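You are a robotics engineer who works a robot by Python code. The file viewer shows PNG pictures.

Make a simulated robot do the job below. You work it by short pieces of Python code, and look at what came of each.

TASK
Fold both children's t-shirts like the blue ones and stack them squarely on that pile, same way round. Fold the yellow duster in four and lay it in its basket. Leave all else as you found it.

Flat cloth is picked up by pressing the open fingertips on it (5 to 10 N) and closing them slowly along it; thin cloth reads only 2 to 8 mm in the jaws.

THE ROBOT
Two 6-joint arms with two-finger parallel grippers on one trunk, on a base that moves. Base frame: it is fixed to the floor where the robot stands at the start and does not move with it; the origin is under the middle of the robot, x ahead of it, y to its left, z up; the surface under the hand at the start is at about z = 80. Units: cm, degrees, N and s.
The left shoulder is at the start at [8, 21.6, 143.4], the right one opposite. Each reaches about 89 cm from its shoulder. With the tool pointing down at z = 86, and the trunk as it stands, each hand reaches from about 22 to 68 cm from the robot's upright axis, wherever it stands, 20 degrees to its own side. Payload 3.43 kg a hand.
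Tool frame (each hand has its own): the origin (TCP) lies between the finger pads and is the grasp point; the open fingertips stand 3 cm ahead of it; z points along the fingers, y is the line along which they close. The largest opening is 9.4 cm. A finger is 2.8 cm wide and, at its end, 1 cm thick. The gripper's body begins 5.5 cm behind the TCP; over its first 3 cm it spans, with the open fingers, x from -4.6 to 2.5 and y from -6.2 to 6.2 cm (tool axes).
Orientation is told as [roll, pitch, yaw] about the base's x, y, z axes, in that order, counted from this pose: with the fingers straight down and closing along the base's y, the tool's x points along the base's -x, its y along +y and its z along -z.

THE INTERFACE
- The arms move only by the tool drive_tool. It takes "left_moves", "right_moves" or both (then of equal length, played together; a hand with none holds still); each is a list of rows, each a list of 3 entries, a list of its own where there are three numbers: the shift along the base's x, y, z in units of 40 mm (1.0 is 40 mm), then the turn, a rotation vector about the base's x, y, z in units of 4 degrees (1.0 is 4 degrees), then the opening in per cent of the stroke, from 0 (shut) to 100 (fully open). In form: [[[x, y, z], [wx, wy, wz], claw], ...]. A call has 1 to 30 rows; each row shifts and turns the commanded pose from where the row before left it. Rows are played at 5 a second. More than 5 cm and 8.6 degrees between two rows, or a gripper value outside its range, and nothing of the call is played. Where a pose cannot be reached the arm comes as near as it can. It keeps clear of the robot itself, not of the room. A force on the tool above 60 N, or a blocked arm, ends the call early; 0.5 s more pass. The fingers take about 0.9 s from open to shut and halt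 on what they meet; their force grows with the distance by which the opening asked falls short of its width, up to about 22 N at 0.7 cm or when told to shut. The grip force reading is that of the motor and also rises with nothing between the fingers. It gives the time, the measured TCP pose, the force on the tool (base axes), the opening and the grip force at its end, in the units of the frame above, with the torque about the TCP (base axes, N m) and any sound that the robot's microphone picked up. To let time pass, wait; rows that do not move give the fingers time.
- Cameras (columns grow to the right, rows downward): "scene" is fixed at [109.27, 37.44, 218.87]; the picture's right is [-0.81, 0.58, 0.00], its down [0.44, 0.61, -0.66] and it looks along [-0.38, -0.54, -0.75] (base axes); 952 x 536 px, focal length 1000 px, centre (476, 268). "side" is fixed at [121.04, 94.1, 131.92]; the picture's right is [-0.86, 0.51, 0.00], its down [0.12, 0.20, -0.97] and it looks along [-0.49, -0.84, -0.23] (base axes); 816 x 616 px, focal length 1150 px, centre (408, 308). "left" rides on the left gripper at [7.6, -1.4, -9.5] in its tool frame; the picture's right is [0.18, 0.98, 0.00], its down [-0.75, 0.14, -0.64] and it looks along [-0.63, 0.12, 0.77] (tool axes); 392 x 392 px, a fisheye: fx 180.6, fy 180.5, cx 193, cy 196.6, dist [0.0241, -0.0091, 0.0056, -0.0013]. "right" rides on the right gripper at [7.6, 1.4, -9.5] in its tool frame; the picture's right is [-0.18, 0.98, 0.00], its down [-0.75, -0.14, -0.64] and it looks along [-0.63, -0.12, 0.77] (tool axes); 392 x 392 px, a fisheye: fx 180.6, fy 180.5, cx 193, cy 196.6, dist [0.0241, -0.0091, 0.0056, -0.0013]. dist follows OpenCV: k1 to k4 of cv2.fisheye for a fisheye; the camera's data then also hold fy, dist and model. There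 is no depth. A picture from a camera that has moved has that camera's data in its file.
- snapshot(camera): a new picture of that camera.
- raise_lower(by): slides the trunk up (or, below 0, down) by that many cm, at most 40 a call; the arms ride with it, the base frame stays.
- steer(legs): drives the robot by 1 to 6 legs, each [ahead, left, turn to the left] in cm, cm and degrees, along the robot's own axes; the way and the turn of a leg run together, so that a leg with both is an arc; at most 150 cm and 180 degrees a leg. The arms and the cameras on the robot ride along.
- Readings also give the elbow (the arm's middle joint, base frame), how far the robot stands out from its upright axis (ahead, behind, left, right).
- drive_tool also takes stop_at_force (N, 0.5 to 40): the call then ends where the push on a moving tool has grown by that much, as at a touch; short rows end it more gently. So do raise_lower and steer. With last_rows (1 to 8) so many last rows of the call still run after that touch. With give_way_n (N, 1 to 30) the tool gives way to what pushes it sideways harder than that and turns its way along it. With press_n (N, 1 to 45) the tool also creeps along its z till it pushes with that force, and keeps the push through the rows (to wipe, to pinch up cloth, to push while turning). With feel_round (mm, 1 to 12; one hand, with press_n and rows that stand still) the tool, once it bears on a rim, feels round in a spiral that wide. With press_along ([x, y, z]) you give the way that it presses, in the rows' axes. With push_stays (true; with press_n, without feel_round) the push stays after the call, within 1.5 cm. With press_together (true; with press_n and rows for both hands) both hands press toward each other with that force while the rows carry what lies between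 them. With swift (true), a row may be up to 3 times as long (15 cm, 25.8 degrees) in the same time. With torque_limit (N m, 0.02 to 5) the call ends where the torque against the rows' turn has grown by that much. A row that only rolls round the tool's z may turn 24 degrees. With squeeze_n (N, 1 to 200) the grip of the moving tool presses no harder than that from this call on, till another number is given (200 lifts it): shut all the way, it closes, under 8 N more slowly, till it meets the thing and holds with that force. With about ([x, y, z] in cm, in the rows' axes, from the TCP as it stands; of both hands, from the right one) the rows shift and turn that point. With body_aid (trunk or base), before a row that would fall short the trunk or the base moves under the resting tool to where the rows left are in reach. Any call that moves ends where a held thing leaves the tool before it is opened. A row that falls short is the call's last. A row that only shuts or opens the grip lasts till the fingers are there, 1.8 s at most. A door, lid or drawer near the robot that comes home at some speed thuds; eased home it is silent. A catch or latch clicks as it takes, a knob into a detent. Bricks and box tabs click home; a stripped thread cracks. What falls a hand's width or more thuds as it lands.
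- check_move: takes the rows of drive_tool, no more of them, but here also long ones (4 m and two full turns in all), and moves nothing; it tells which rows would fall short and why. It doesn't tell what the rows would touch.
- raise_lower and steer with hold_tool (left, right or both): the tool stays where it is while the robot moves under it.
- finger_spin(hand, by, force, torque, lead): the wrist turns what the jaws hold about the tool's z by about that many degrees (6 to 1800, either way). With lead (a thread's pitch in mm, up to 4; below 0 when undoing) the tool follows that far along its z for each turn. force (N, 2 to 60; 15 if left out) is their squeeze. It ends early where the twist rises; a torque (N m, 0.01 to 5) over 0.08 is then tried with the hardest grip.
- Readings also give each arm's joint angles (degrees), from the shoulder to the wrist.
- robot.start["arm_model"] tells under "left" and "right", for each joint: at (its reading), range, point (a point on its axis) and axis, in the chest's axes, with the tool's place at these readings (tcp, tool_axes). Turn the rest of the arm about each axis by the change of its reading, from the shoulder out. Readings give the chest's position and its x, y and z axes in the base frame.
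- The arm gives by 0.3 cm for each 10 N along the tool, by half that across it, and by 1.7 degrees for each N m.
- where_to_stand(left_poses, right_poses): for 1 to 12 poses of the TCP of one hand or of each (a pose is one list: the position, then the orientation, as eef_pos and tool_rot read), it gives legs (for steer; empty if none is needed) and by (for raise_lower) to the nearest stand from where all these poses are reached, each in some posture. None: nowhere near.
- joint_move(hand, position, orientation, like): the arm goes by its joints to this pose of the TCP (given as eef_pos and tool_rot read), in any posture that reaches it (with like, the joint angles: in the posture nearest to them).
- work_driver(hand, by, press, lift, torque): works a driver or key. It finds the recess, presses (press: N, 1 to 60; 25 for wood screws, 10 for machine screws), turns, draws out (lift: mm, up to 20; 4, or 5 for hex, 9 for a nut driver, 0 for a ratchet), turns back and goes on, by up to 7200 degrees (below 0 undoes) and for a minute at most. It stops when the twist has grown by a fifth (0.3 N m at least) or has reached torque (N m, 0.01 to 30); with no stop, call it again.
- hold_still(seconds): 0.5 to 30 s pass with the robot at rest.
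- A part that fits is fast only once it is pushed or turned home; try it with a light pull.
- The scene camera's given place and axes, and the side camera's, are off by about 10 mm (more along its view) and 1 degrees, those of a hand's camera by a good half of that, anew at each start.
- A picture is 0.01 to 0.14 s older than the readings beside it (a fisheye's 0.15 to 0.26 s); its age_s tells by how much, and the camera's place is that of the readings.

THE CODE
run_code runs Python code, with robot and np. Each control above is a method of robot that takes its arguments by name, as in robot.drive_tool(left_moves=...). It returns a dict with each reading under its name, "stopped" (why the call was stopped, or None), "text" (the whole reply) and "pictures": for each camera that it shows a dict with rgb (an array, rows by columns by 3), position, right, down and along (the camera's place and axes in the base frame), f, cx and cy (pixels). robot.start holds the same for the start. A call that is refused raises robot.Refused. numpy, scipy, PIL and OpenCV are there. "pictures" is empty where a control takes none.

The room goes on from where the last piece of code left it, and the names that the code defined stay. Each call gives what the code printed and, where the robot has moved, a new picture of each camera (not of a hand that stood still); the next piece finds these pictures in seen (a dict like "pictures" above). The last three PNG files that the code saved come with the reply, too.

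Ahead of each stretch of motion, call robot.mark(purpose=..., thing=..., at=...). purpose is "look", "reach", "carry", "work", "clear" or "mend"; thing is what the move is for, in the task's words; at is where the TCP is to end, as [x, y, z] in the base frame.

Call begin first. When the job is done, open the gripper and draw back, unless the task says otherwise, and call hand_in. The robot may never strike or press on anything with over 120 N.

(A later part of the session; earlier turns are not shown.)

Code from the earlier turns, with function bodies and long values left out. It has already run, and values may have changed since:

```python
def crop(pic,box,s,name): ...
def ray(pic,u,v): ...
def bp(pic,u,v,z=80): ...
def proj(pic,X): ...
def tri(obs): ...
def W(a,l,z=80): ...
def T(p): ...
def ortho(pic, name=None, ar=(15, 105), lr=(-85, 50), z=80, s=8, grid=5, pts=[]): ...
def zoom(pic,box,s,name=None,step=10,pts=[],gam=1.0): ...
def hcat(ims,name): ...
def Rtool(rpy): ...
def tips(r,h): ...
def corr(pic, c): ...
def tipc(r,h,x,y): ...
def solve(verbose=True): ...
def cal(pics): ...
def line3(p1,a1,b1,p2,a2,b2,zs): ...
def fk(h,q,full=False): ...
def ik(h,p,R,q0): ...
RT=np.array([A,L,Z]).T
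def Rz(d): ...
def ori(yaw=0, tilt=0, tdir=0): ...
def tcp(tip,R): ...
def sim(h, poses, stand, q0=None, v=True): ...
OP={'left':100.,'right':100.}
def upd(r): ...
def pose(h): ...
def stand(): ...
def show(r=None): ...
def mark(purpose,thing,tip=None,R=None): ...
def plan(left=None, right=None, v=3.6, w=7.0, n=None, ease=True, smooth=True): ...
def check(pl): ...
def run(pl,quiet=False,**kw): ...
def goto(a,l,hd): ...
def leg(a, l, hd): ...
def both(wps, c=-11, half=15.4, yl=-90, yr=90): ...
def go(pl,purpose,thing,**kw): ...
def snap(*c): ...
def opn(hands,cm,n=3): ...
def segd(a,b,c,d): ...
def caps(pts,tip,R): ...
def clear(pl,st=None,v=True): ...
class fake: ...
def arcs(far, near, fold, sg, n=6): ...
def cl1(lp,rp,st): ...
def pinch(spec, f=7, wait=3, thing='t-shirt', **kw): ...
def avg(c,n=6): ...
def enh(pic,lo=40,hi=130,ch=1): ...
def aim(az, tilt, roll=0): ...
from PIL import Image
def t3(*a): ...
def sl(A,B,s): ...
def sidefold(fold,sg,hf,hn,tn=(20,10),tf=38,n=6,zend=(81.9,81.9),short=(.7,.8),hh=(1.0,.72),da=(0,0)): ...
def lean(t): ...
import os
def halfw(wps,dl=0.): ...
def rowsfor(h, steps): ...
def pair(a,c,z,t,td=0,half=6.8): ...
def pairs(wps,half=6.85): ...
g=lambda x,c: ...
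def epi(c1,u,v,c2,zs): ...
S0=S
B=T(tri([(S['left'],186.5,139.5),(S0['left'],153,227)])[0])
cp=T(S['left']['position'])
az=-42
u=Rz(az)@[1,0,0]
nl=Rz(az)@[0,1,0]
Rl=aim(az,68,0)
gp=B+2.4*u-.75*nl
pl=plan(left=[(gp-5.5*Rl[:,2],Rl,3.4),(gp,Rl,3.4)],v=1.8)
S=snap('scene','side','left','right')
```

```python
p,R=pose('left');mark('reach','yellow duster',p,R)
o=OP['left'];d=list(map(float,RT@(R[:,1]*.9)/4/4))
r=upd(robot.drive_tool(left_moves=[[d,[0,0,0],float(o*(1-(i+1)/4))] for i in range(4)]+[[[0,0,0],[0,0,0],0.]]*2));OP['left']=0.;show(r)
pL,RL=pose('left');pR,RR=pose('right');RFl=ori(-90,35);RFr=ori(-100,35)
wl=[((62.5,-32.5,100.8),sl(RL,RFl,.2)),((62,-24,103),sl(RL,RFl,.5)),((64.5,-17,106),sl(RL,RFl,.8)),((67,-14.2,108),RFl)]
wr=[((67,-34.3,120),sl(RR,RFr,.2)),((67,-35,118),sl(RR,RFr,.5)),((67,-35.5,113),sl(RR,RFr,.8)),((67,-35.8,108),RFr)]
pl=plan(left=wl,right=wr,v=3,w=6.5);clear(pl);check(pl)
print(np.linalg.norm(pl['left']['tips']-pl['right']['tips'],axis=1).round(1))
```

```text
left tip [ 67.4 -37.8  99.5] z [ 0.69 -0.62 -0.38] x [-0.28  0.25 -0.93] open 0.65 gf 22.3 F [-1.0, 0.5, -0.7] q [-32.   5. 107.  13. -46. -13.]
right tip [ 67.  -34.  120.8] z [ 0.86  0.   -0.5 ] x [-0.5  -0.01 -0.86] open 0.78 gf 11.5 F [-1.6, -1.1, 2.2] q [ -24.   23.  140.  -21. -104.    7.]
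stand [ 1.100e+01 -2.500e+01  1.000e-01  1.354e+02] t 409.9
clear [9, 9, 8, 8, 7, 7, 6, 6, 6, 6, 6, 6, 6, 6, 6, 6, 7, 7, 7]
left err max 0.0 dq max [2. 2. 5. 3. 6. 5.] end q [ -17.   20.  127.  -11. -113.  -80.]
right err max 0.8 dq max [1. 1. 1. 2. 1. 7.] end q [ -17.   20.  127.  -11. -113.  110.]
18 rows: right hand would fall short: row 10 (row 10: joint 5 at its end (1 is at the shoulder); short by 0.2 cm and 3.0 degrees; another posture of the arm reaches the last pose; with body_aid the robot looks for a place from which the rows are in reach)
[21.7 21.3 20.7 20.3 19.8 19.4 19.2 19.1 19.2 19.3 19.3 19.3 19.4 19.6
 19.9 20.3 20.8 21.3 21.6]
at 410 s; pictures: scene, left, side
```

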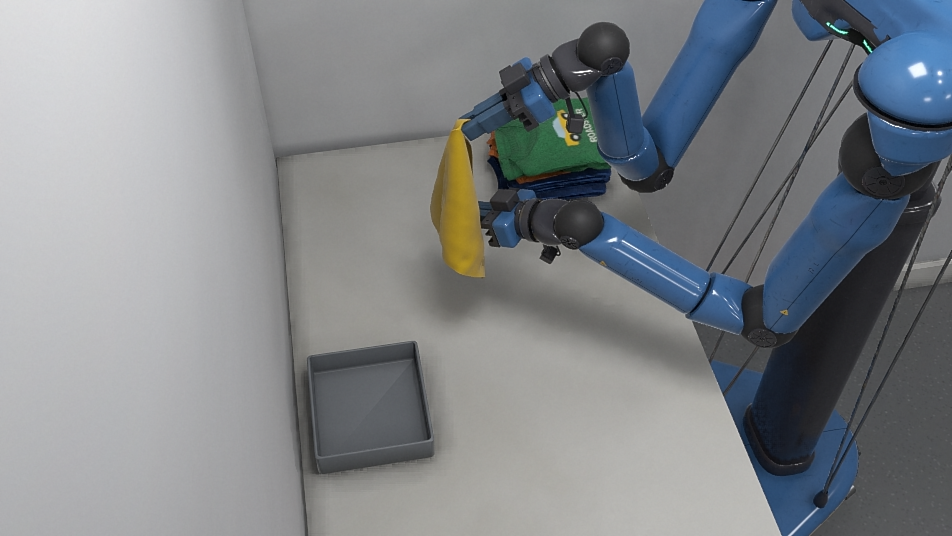

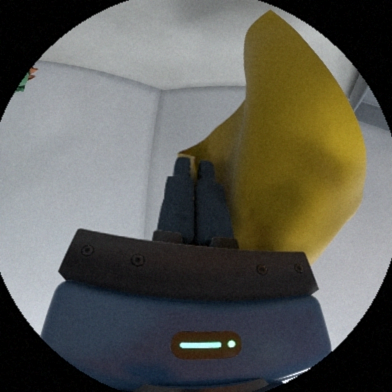

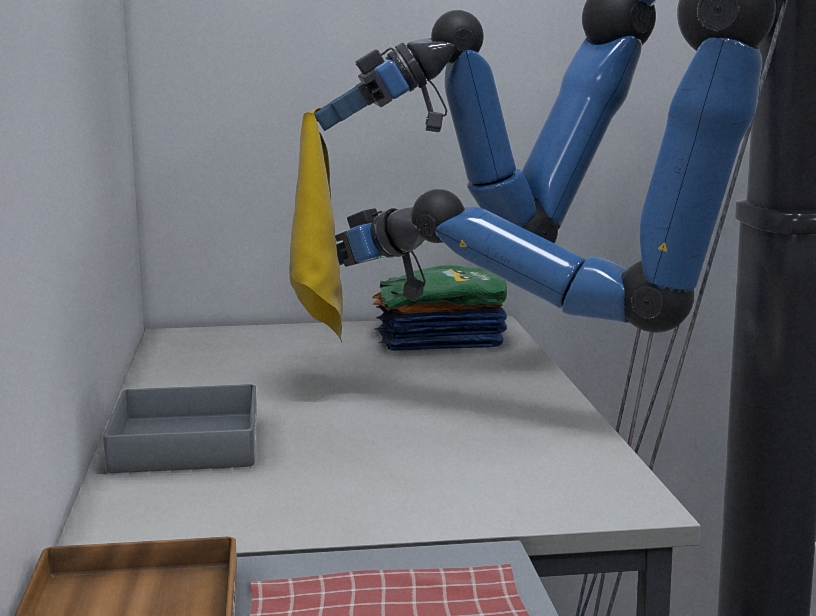

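```python
RFl=ori(-90,40);RFr=ori(-100,40)
wl=[((62.5,-32.5,100.8),sl(RL,RFl,.2)),((62,-23.5,103),sl(RL,RFl,.5)),((64.5,-16.5,106),sl(RL,RFl,.8)),((67,-14.2,108),RFl)]
wr=[((67,-34.3,120),sl(RR,RFr,.2)),((67,-35,118),sl(RR,RFr,.5)),((67,-35.5,113),sl(RR,RFr,.8)),((67,-35.8,108),RFr)]
pl=plan(left=wl,right=wr,v=3,w=6.5)
r=go(pl,'work','yellow duster');upd(robot.hold_still(seconds=.6))
S=snap('scene','side','left','right')
zoom(S['side'],(240,160,420,430),4,'a.png',step=20,gam=.9)
zoom(S['scene'],(400,130,560,400),4,'b.png',step=20,gam=.9)
hcat([zoom(S['left'],(40,60,260,260),3.5,None,step=20,gam=.9),zoom(S['right'],(40,0,260,230),3.5,None,step=20,gam=.9)],'c.png')
```

```text
left tip [ 67.  -14.4 108. ] z [ 0.64  0.   -0.77] x [-0.  1.  0.] open 0.65 gf 22.2 F [-2.2, -5.9, -2.4] q [ -19.   17.  129.  -12. -108.  -79.]
right tip [ 66.9 -35.6 108. ] z [ 0.64  0.   -0.77] x [0.13 0.98 0.12] open 0.87 gf 13.8 F [1.4, 6.0, 5.0] q [ -18.   16.  130.  -12. -107.  111.]
stand [ 1.100e+01 -2.500e+01  1.000e-01  1.354e+02] t 414.9
at 416 s; pictures: scene, right, left, side, a.png, b.png, c.png
```

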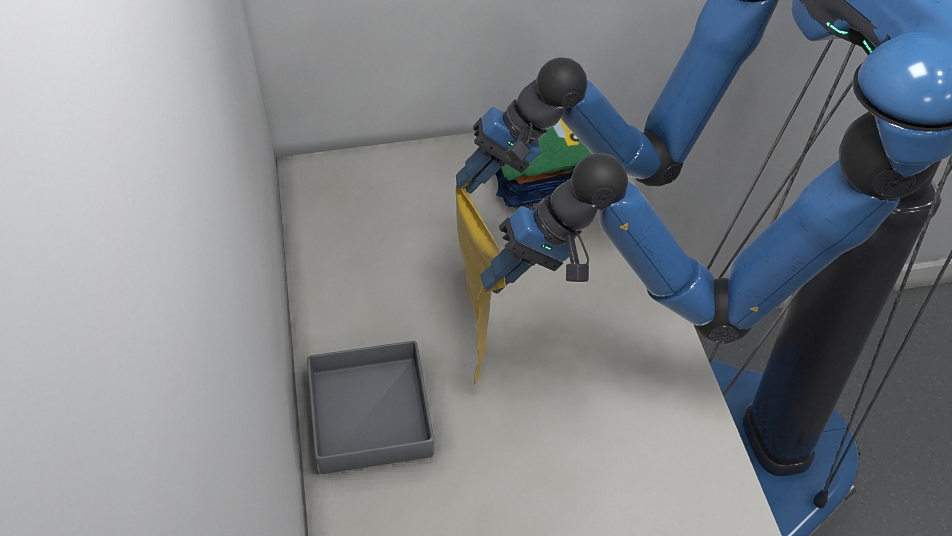

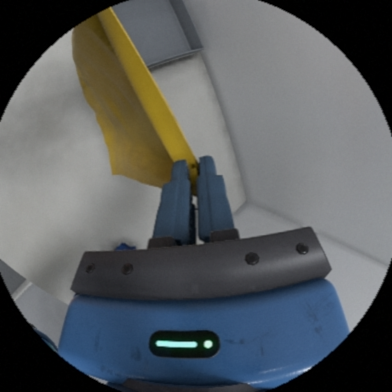

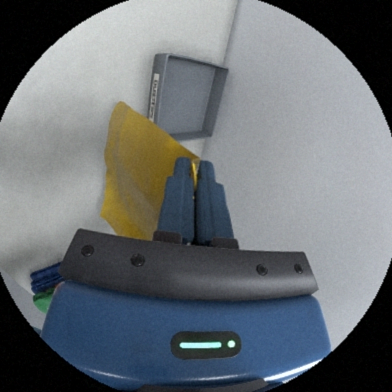

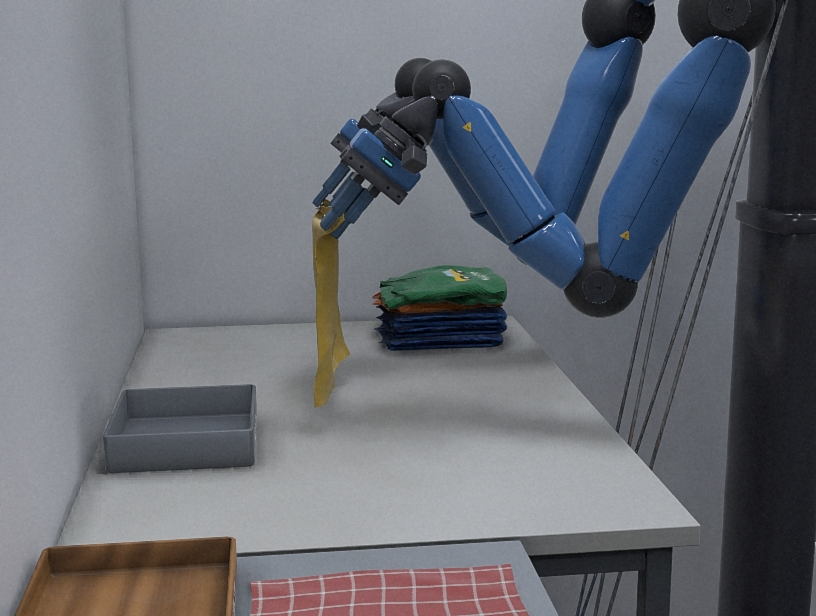

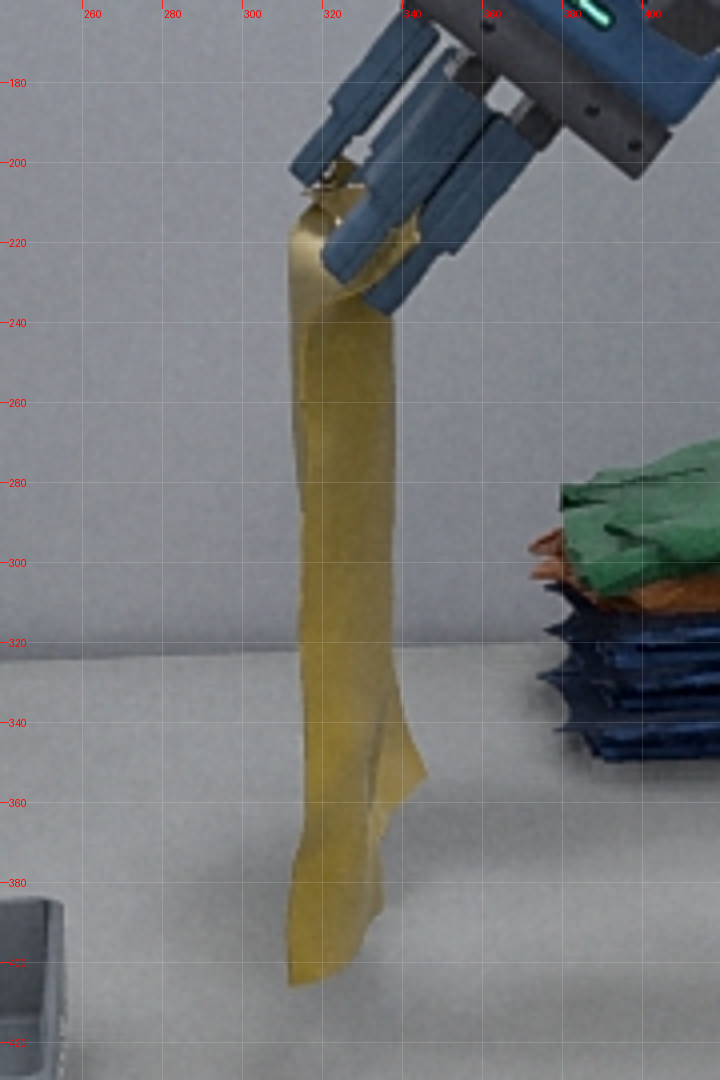

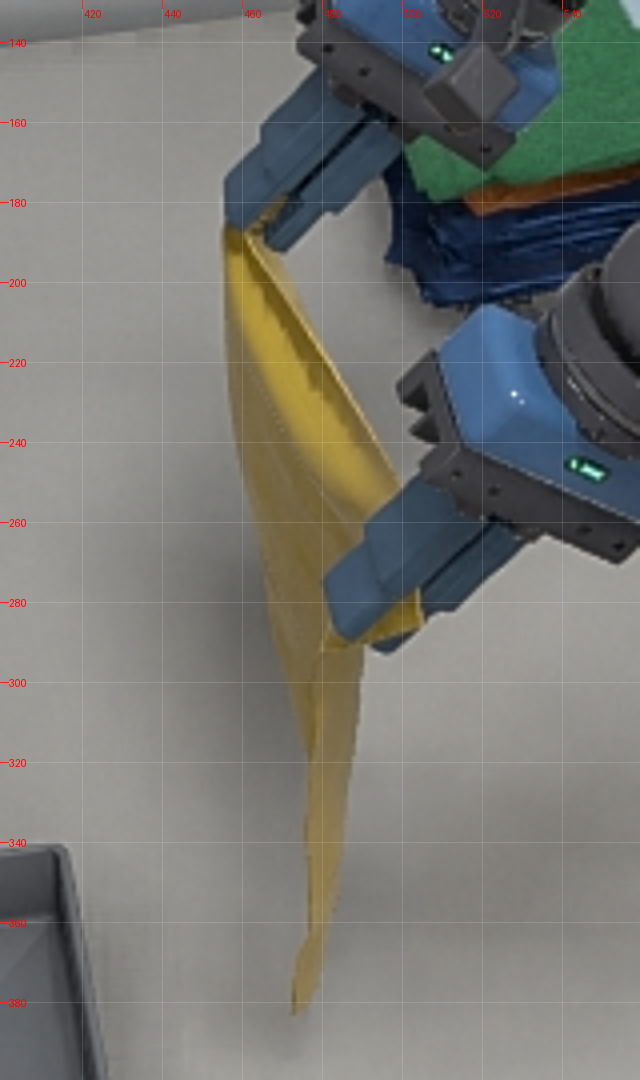

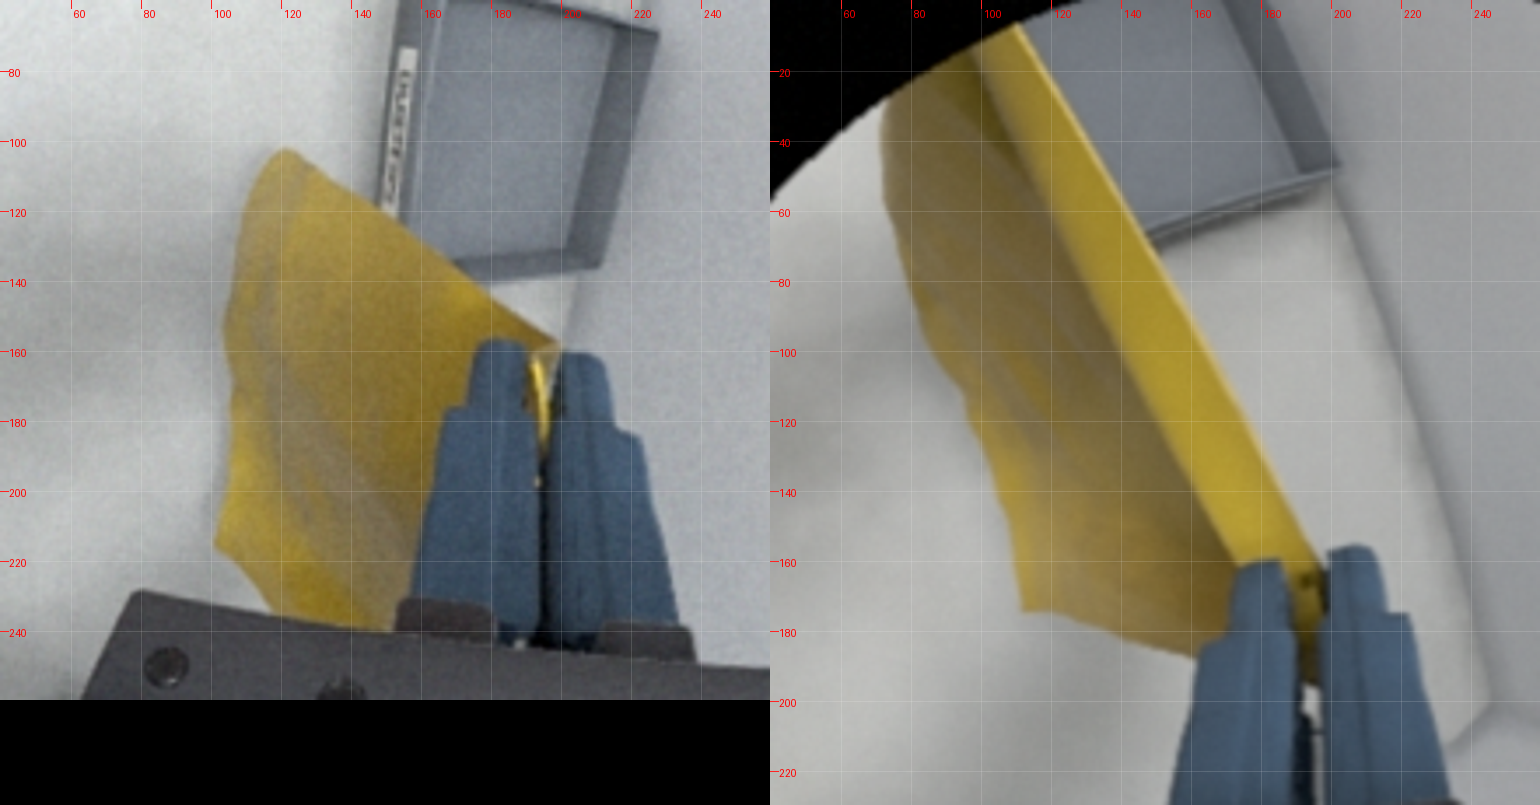

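```python
print('D',t3((S['side'],312,406),(S['scene'],473,383),(S['left'],121,102)))
print('C',t3((S['side'],346,353),(S['left'],100,215),(S['right'],112,174)))
print('B',t3((S['side'],344,218),(S['scene'],505,285)))
```

```text
D (array([ 69.5, -13.7,  84.4]), ([array([1. , 0.3]), array([-0.5, -0.4]), array([ 0.2, -0.2])],))
C (array([ 63. , -39.1,  84.5]), ([array([2. , 0.4]), array([0.5, 0.1]), array([ 0.8, -0.7])],))
B (array([ 64.9, -12. , 109.9]), ([array([0. , 0.1]), array([ 0.1, -0. ])],))
at 416 s; pictures: none, as the robot has not moved
```

```python
def du(wps,c=-25,half=10.1,yl=-90,yr=-100):return both(wps,c=c,half=half,yl=yl,yr=yr)
pl=plan(**du([(71,105,38),(68.5,102.5,38),(62,97,40),(54,89.5,42),(48,84,43),(44.5,82.3,43)]),v=2.3);clear(pl)
r=go(pl,'carry','yellow duster')
S=snap('scene','side','left','right')
ortho(S['scene'],'a.png',z=80.3,ar=(36,78),lr=(-46,-4),s=22)
zoom(S['side'],(280,320,560,460),4,'b.png',step=20,gam=.9)
hcat([zoom(S['left'],(90,60,330,260),3.3,None,step=20,gam=.9),zoom(S['right'],(90,0,330,230),3.3,None,step=20,gam=.9)],'c.png')
```

```text
clear [7, 6, 6, 6, 6, 6, 6, 6, 6, 6, 6, 6, 6, 6, 6, 6, 6, 6, 6, 6]
left err max 0.0 dq max [4. 4. 5. 3. 3. 6.] end q [-50. -33. 123. -36. -64. -31.]
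right err max 0.0 dq max [4. 4. 5. 3. 3. 6.] end q [-50. -34. 123. -36. -64. 159.]
left tip [ 44.5 -14.8  82.3] z [ 0.68 -0.   -0.73] x [ 0.  1. -0.] open 0.65 gf 21.7 F [2.0, -0.9, 0.7] q [-50. -34. 124. -36. -64. -32.]
right tip [ 44.4 -35.3  82.3] z [ 0.68 -0.01 -0.73] x [0.13 0.99 0.11] open 0.87 gf 13.4 F [0.6, 1.4, 2.3] q [-50. -34. 124. -36. -65. 158.]
stand [ 1.100e+01 -2.500e+01  1.000e-01  1.354e+02] t 420.8
at 421 s; pictures: scene, right, left, side, a.png, b.png, c.png
```

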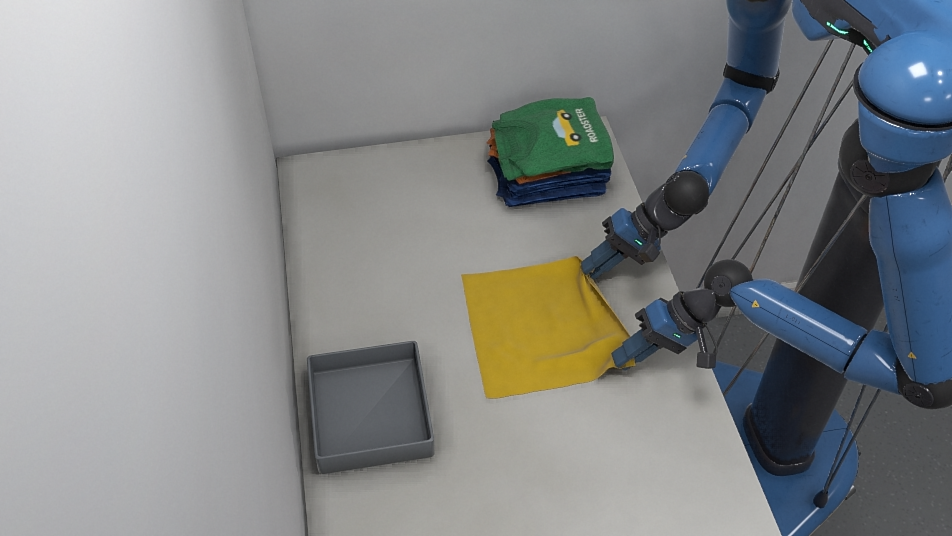

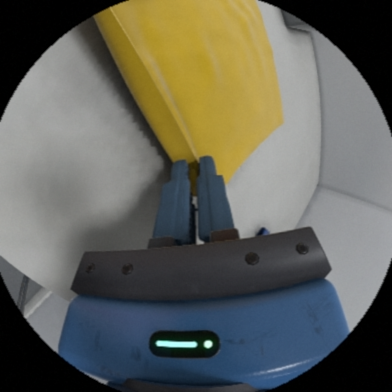

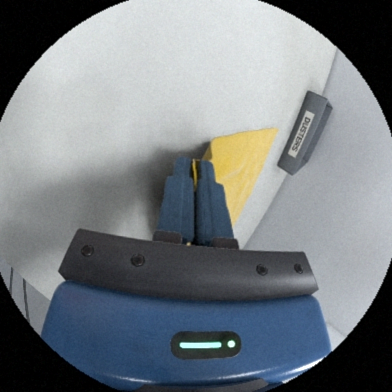

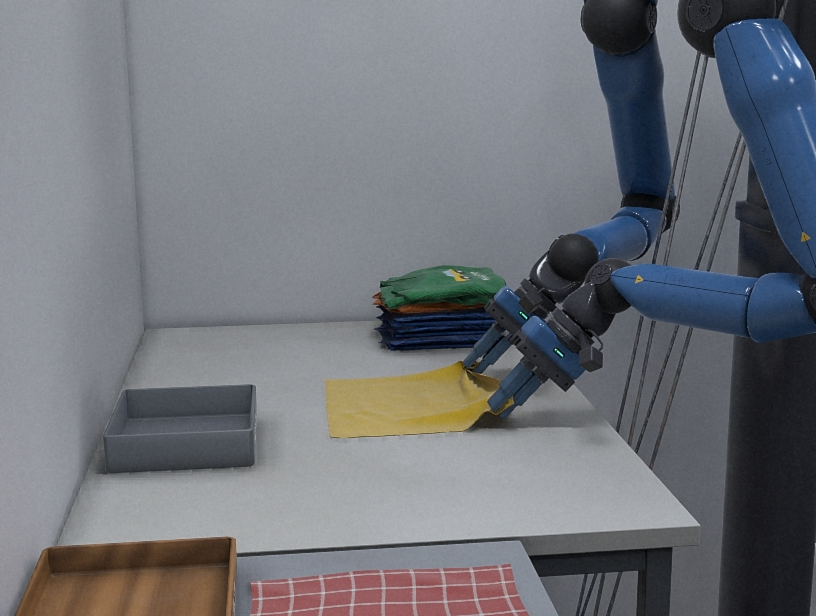

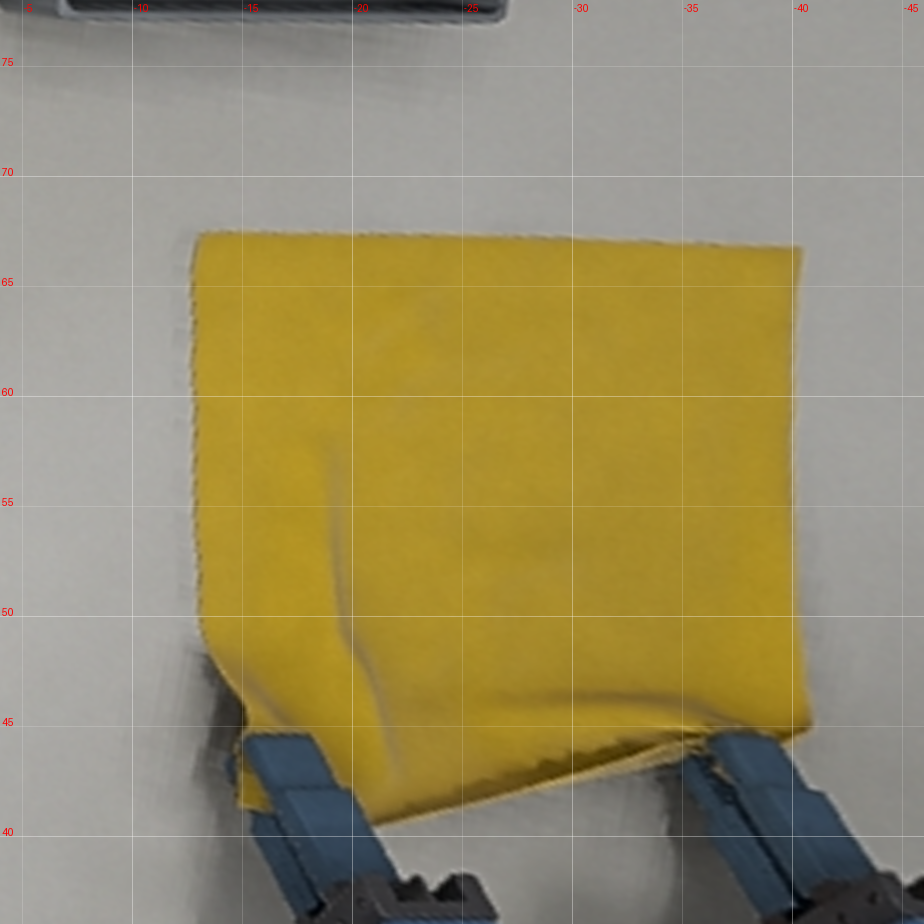

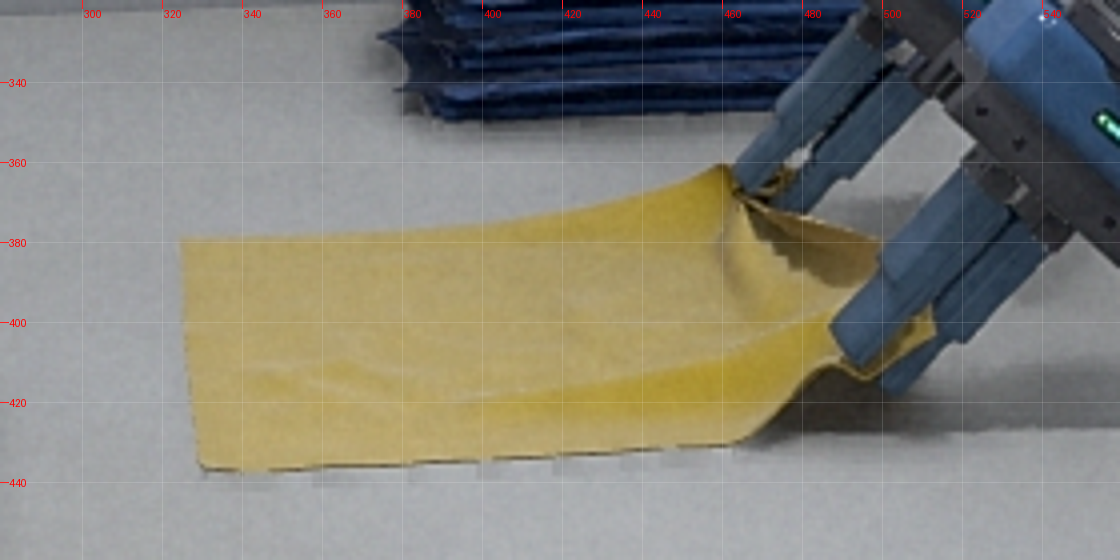

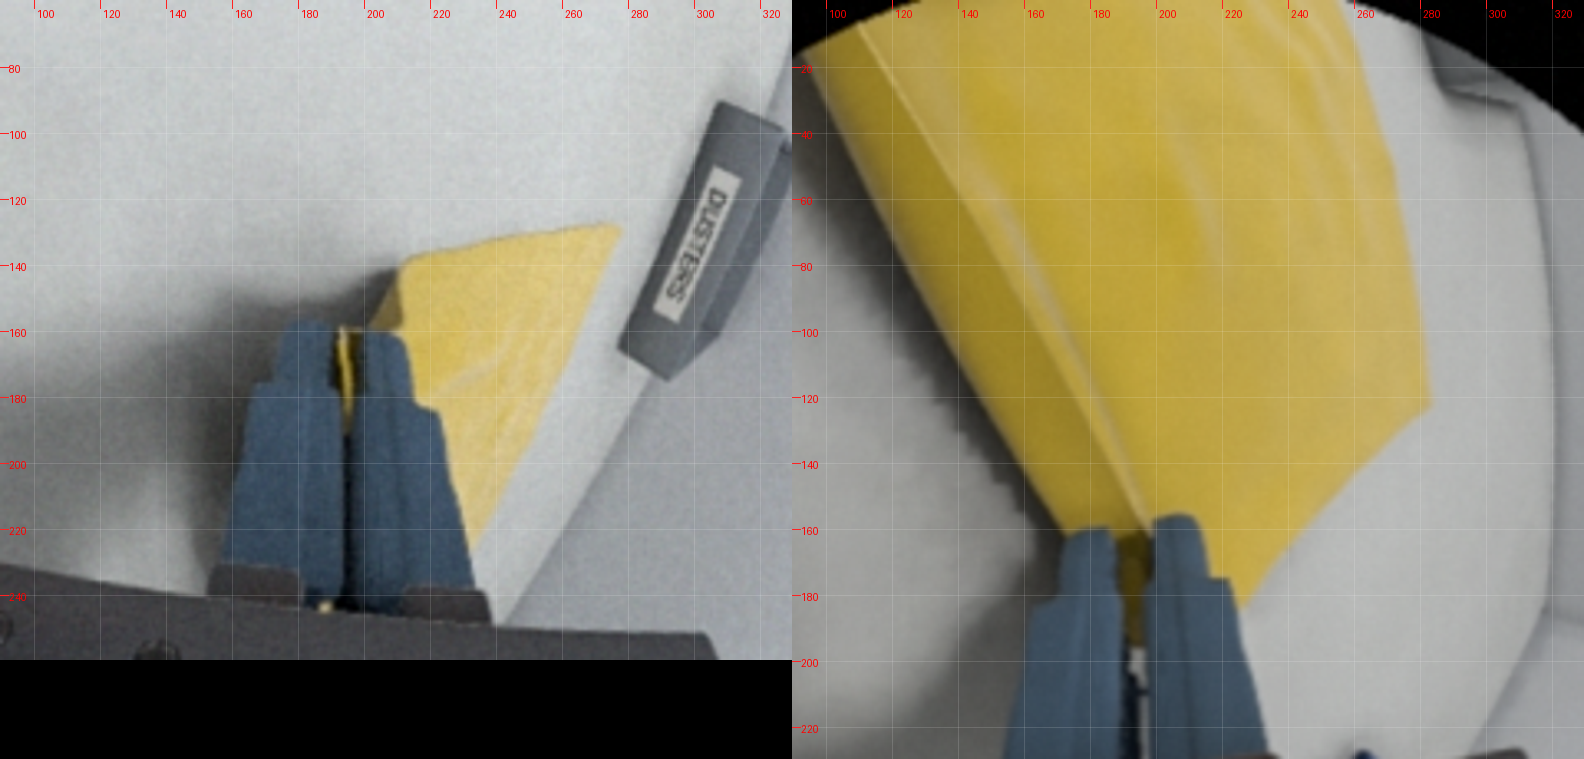

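```python
pL,RL=pose('left');pR,RR=pose('right')
mark('clear','yellow duster',pL,RL);opn(['left','right'],2.6,3)
pl=plan(left=[((42.3,-14.5,83.6),ori(-90,37),3),((41,-13,87),ori(-90,28),3.2),((46,-10,91),ori(-90,18),3.4)],right=[((42.3,-35.8,83.6),ori(-100,37),3),((41,-37.5,87),ori(-97,28),3.2),((46,-41,91),ori(-90,18),3.4)],v=2.4);clear(pl)
r=go(pl,'clear','yellow duster')
S=snap('scene','side','left','right')
ortho(S['scene'],'a.png',z=80.3,ar=(34,76),lr=(-46,-4),s=22)
zoom(S['side'],(300,330,560,460),4.5,'b.png',step=20,gam=.9)
ortho(S['right'],'c.png',z=80.3,ar=(34,58),lr=(-46,-10),s=26)
```

```text
clear [6, 6, 7, 8, 10, 12, 14, 15, 16]
left err max 0.0 dq max [7. 5. 5. 6. 6. 8.] end q [ -19.  -19.  140.   -6. -104.  -74.]
right err max 0.0 dq max [ 7.  5.  5.  6.  6. 10.] end q [ -15.  -19.  141.   -5. -104.  104.]
left tip [ 46.1 -10.   90.9] z [ 0.31 -0.   -0.95] x [ 0.  1. -0.] open 3.44 gf 0.0 F [-0.4, 0.2, -0.7] q [ -18.  -19.  140.   -6. -104.  -74.]
right tip [ 46. -41.  91.] z [ 0.31  0.   -0.95] x [0.   1.   0.01] open 3.38 gf 0.0 F [-0.4, -0.4, 0.9] q [ -15.  -20.  141.   -5. -103.  104.]
stand [ 1.100e+01 -2.500e+01  1.000e-01  1.354e+02] t 425.0
at 425 s; pictures: scene, right, left, side, a.png, b.png, c.png
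```

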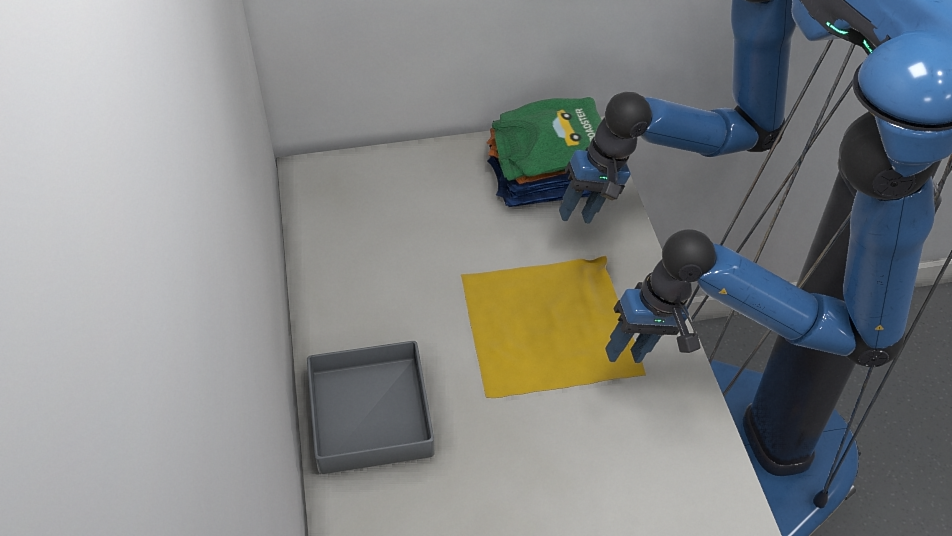

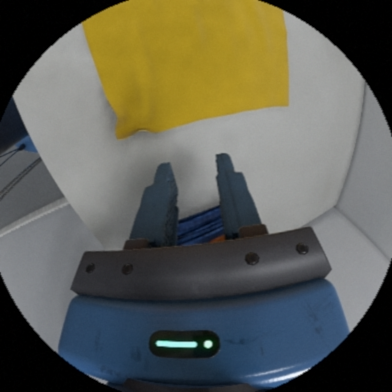

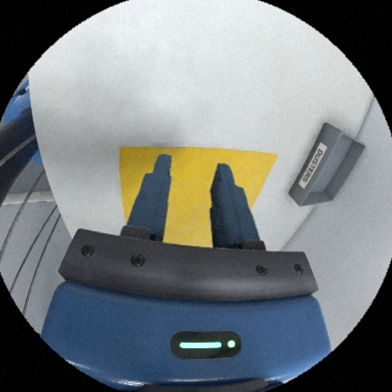

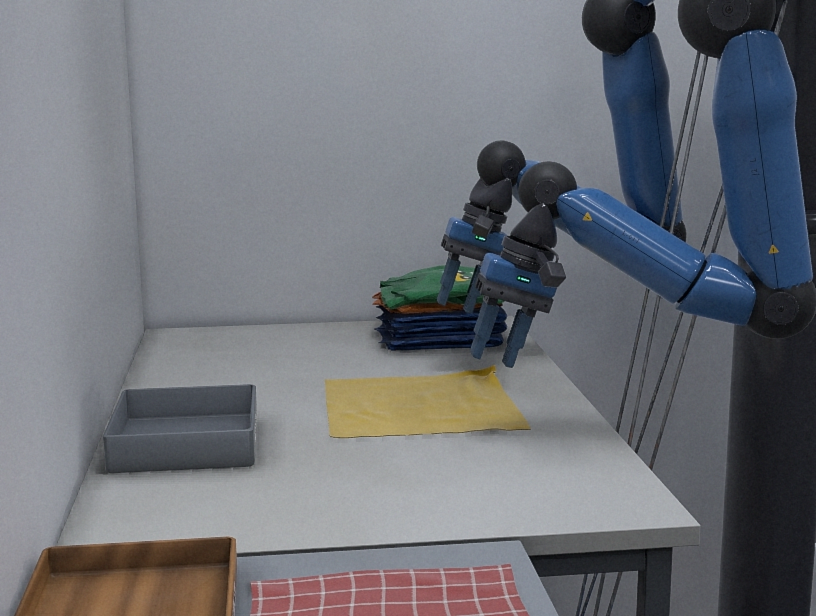

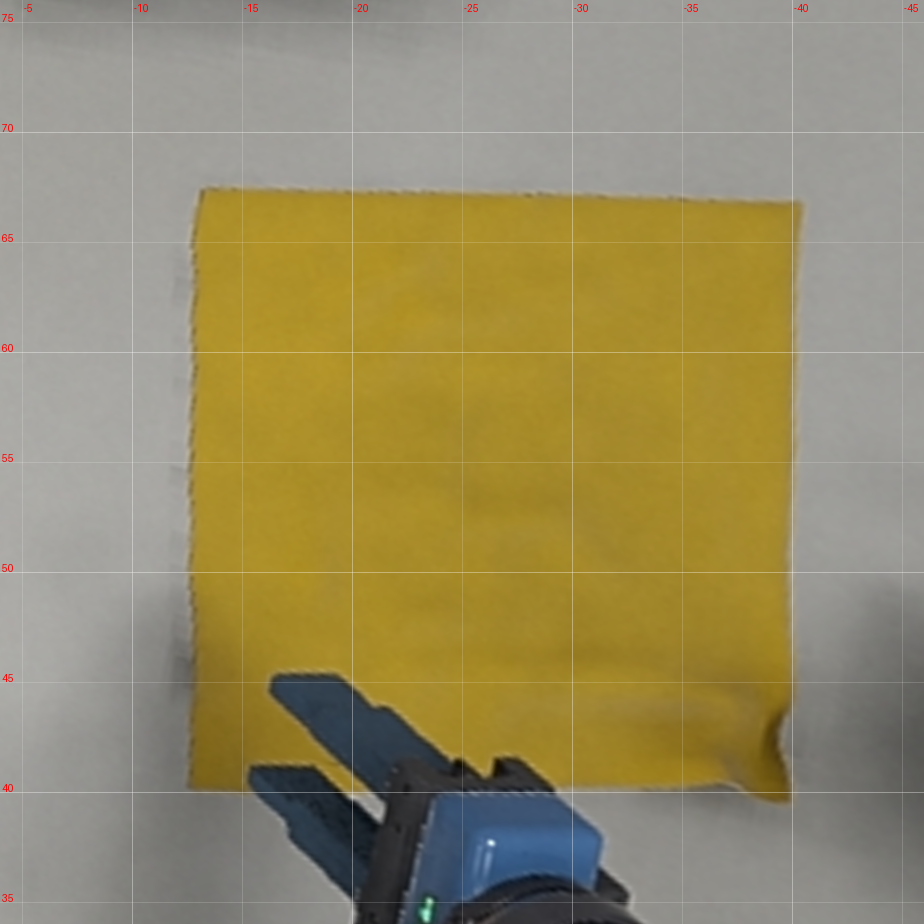

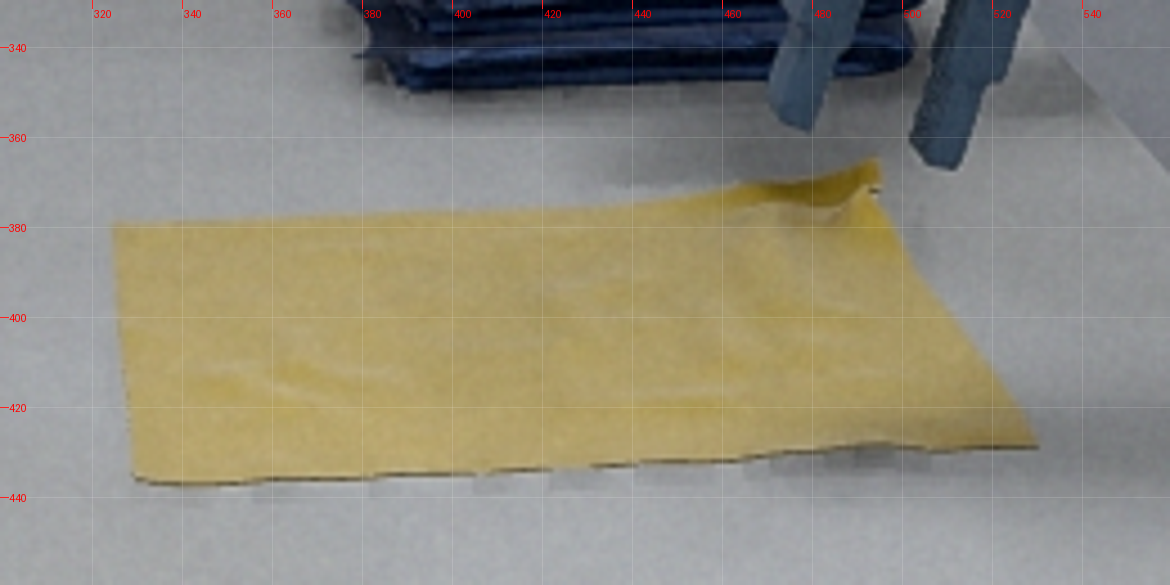

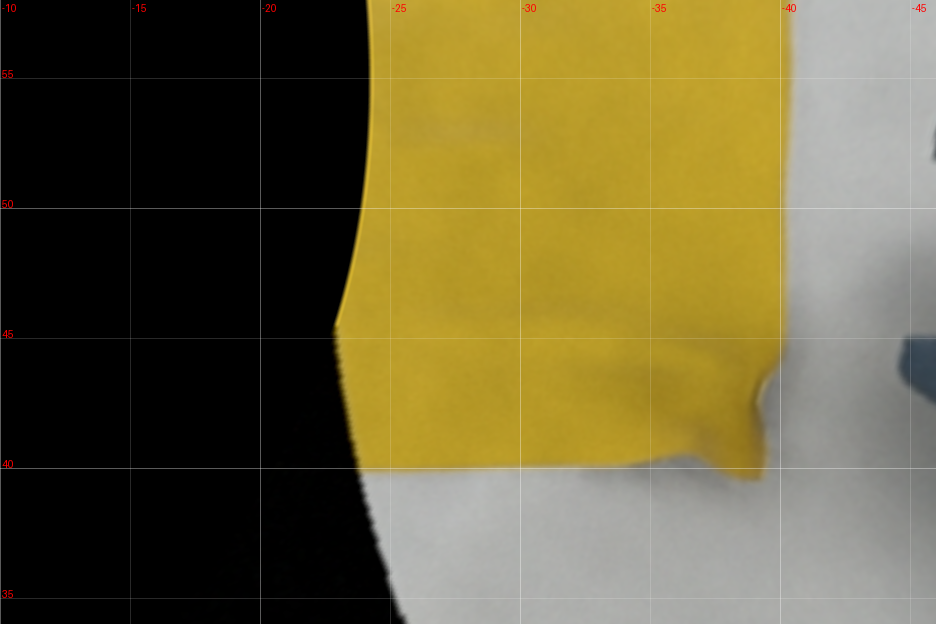

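```python
pl=plan(left=[((62,-14,86),ori(-90,2),3.4),((66.7,-15.1,82.3),ori(-90,-5),3.4)],right=[((62,-39,86),ori(-90,2),3.4),((66.15,-38.4,82.3),ori(-90,-5),3.4)]);clear(pl)
r=go(pl,'reach','yellow duster')
S=snap('scene','side','left','right')
hcat([zoom(S['left'],(110,90,290,250),4,None,step=20,gam=.9),zoom(S['right'],(110,90,290,250),4,None,step=20,gam=.9)],'a.png')
ortho(S['left'],'c1.png',z=80.3,ar=(58,72),lr=(-22,-8),s=40);ortho(S['right'],'c2.png',z=80.3,ar=(58,72),lr=(-44,-30),s=40)
hcat([Image.open('c1.png'),Image.open('c2.png')],'c.png');os.remove('c1.png');os.remove('c2.png')
```

```text
clear [16, 16, 14, 13, 12, 11, 10, 9, 8]
left err max 0.0 dq max [ 1.  7. 12.  1.  3.  1.] end q [ -13.   26.   73.    1. -104.  -77.]
right err max 0.0 dq max [ 1.  7. 11.  1.  3.  1.] end q [  -9.   24.   77.    1. -105.  100.]
left tip [ 66.6 -15.1  82.4] z [-0.08 -0.   -1.  ] x [-0.  1.  0.] open 3.44 gf 0.0 F [0.2, -0.1, 0.3] q [ -13.   26.   73.    1. -104.  -76.]
right tip [ 66.1 -38.4  82.4] z [-0.09 -0.01 -1.  ] x [-0.    1.   -0.01] open 3.38 gf 0.0 F [-0.2, 1.8, 0.8] q [  -9.   24.   76.    0. -105.  100.]
stand [ 1.090e+01 -2.500e+01  1.000e-01  1.354e+02] t 427.2
at 427 s; pictures: scene, right, left, side, a.png, c.png
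```

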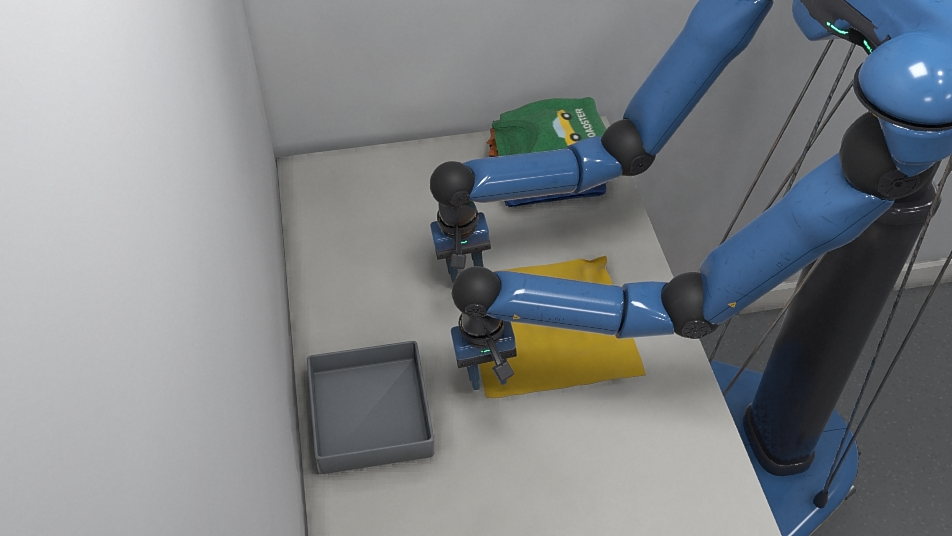

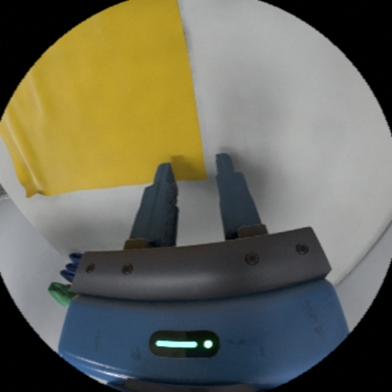

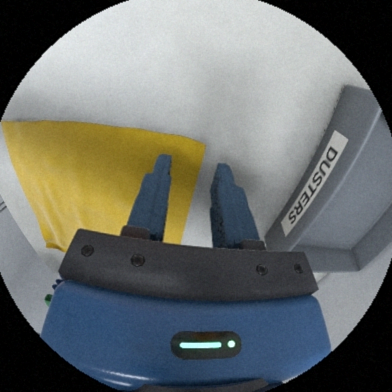

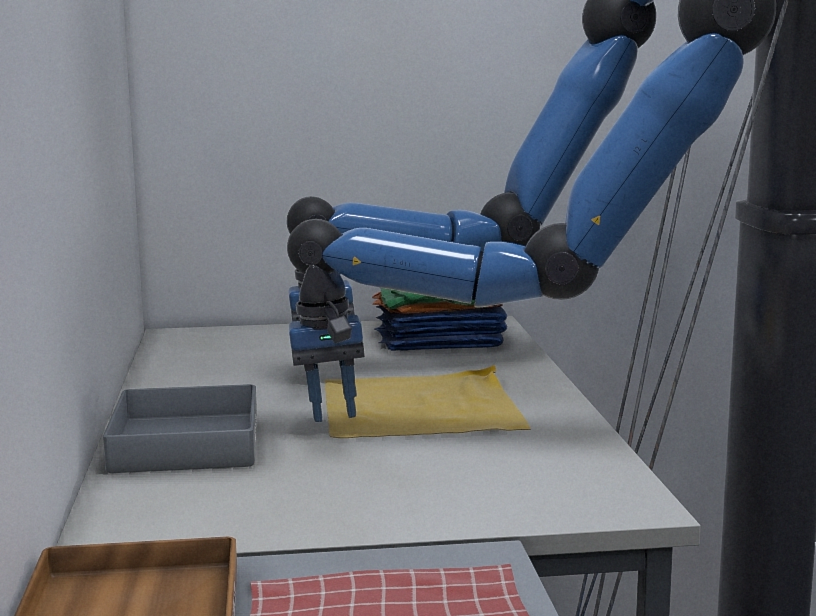

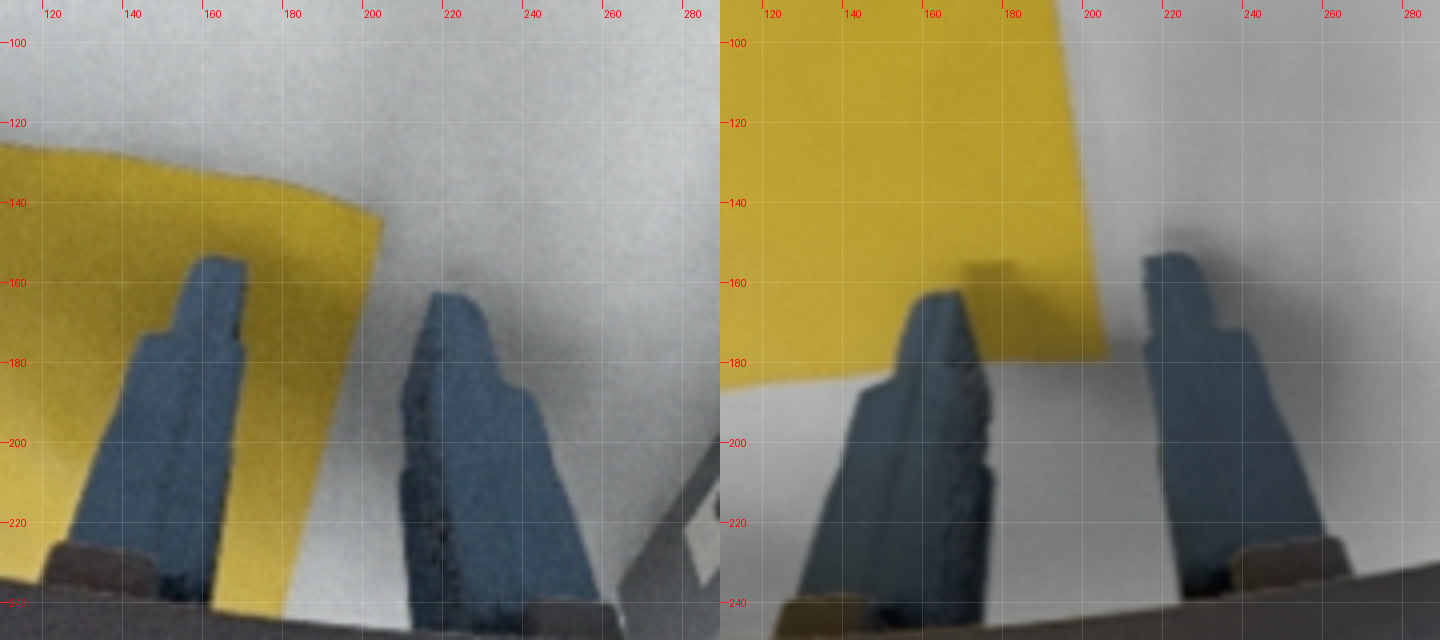

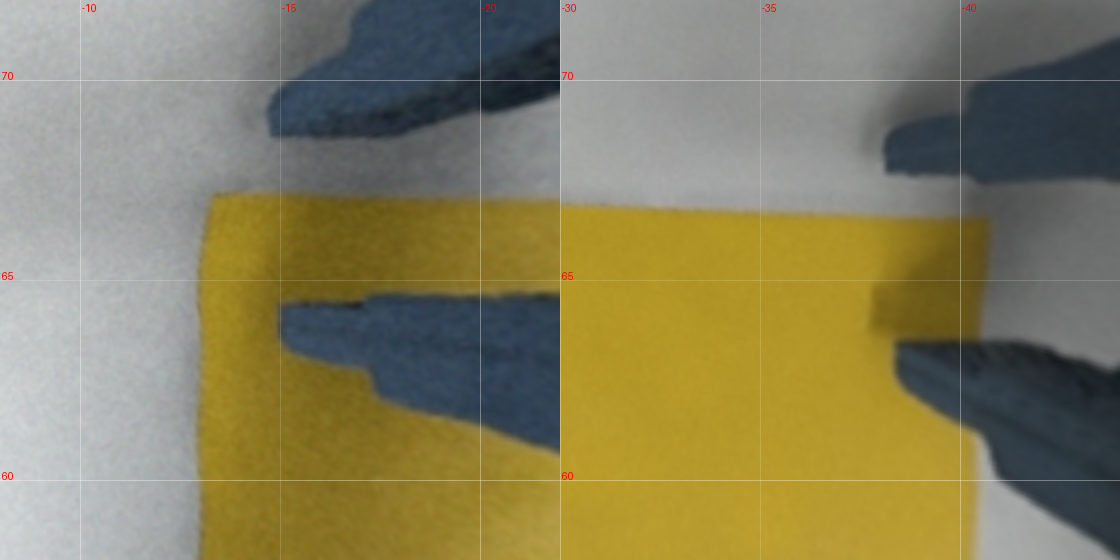

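```python
r=pinch({'left':((0,0,-2.0),(-1.5,0,0)),'right':((0,-.1,-2.0),(-1.5,0,0))},thing='yellow duster')
S=snap('scene','side','left','right')
hcat([zoom(S['left'],(110,90,290,250),4,None,step=20,gam=.9),zoom(S['right'],(110,90,290,250),4,None,step=20,gam=.9)],'a.png')
ortho(S['scene'],'b.png',z=80.3,ar=(34,76),lr=(-46,-4),s=18)
```

```text
left tip [ 65.2 -15.1  80.1] z [-0.08 -0.   -1.  ] x [ 0.  1. -0.] open 0.09 gf 22.2 F [2.3, -1.9, 7.3] q [ -14.   23.   73.    1. -101.  -76.]
right tip [ 64.7 -38.5  80.2] z [-0.08 -0.   -1.  ] x [-0.  1. -0.] open 0.37 gf 3.0 F [2.0, 0.8, 6.8] q [ -10.   21.   77.    1. -102.  100.]
stand [ 1.090e+01 -2.500e+01  1.000e-01  1.354e+02] t 435.0
at 435 s; pictures: scene, right, left, side, a.png, b.png
```

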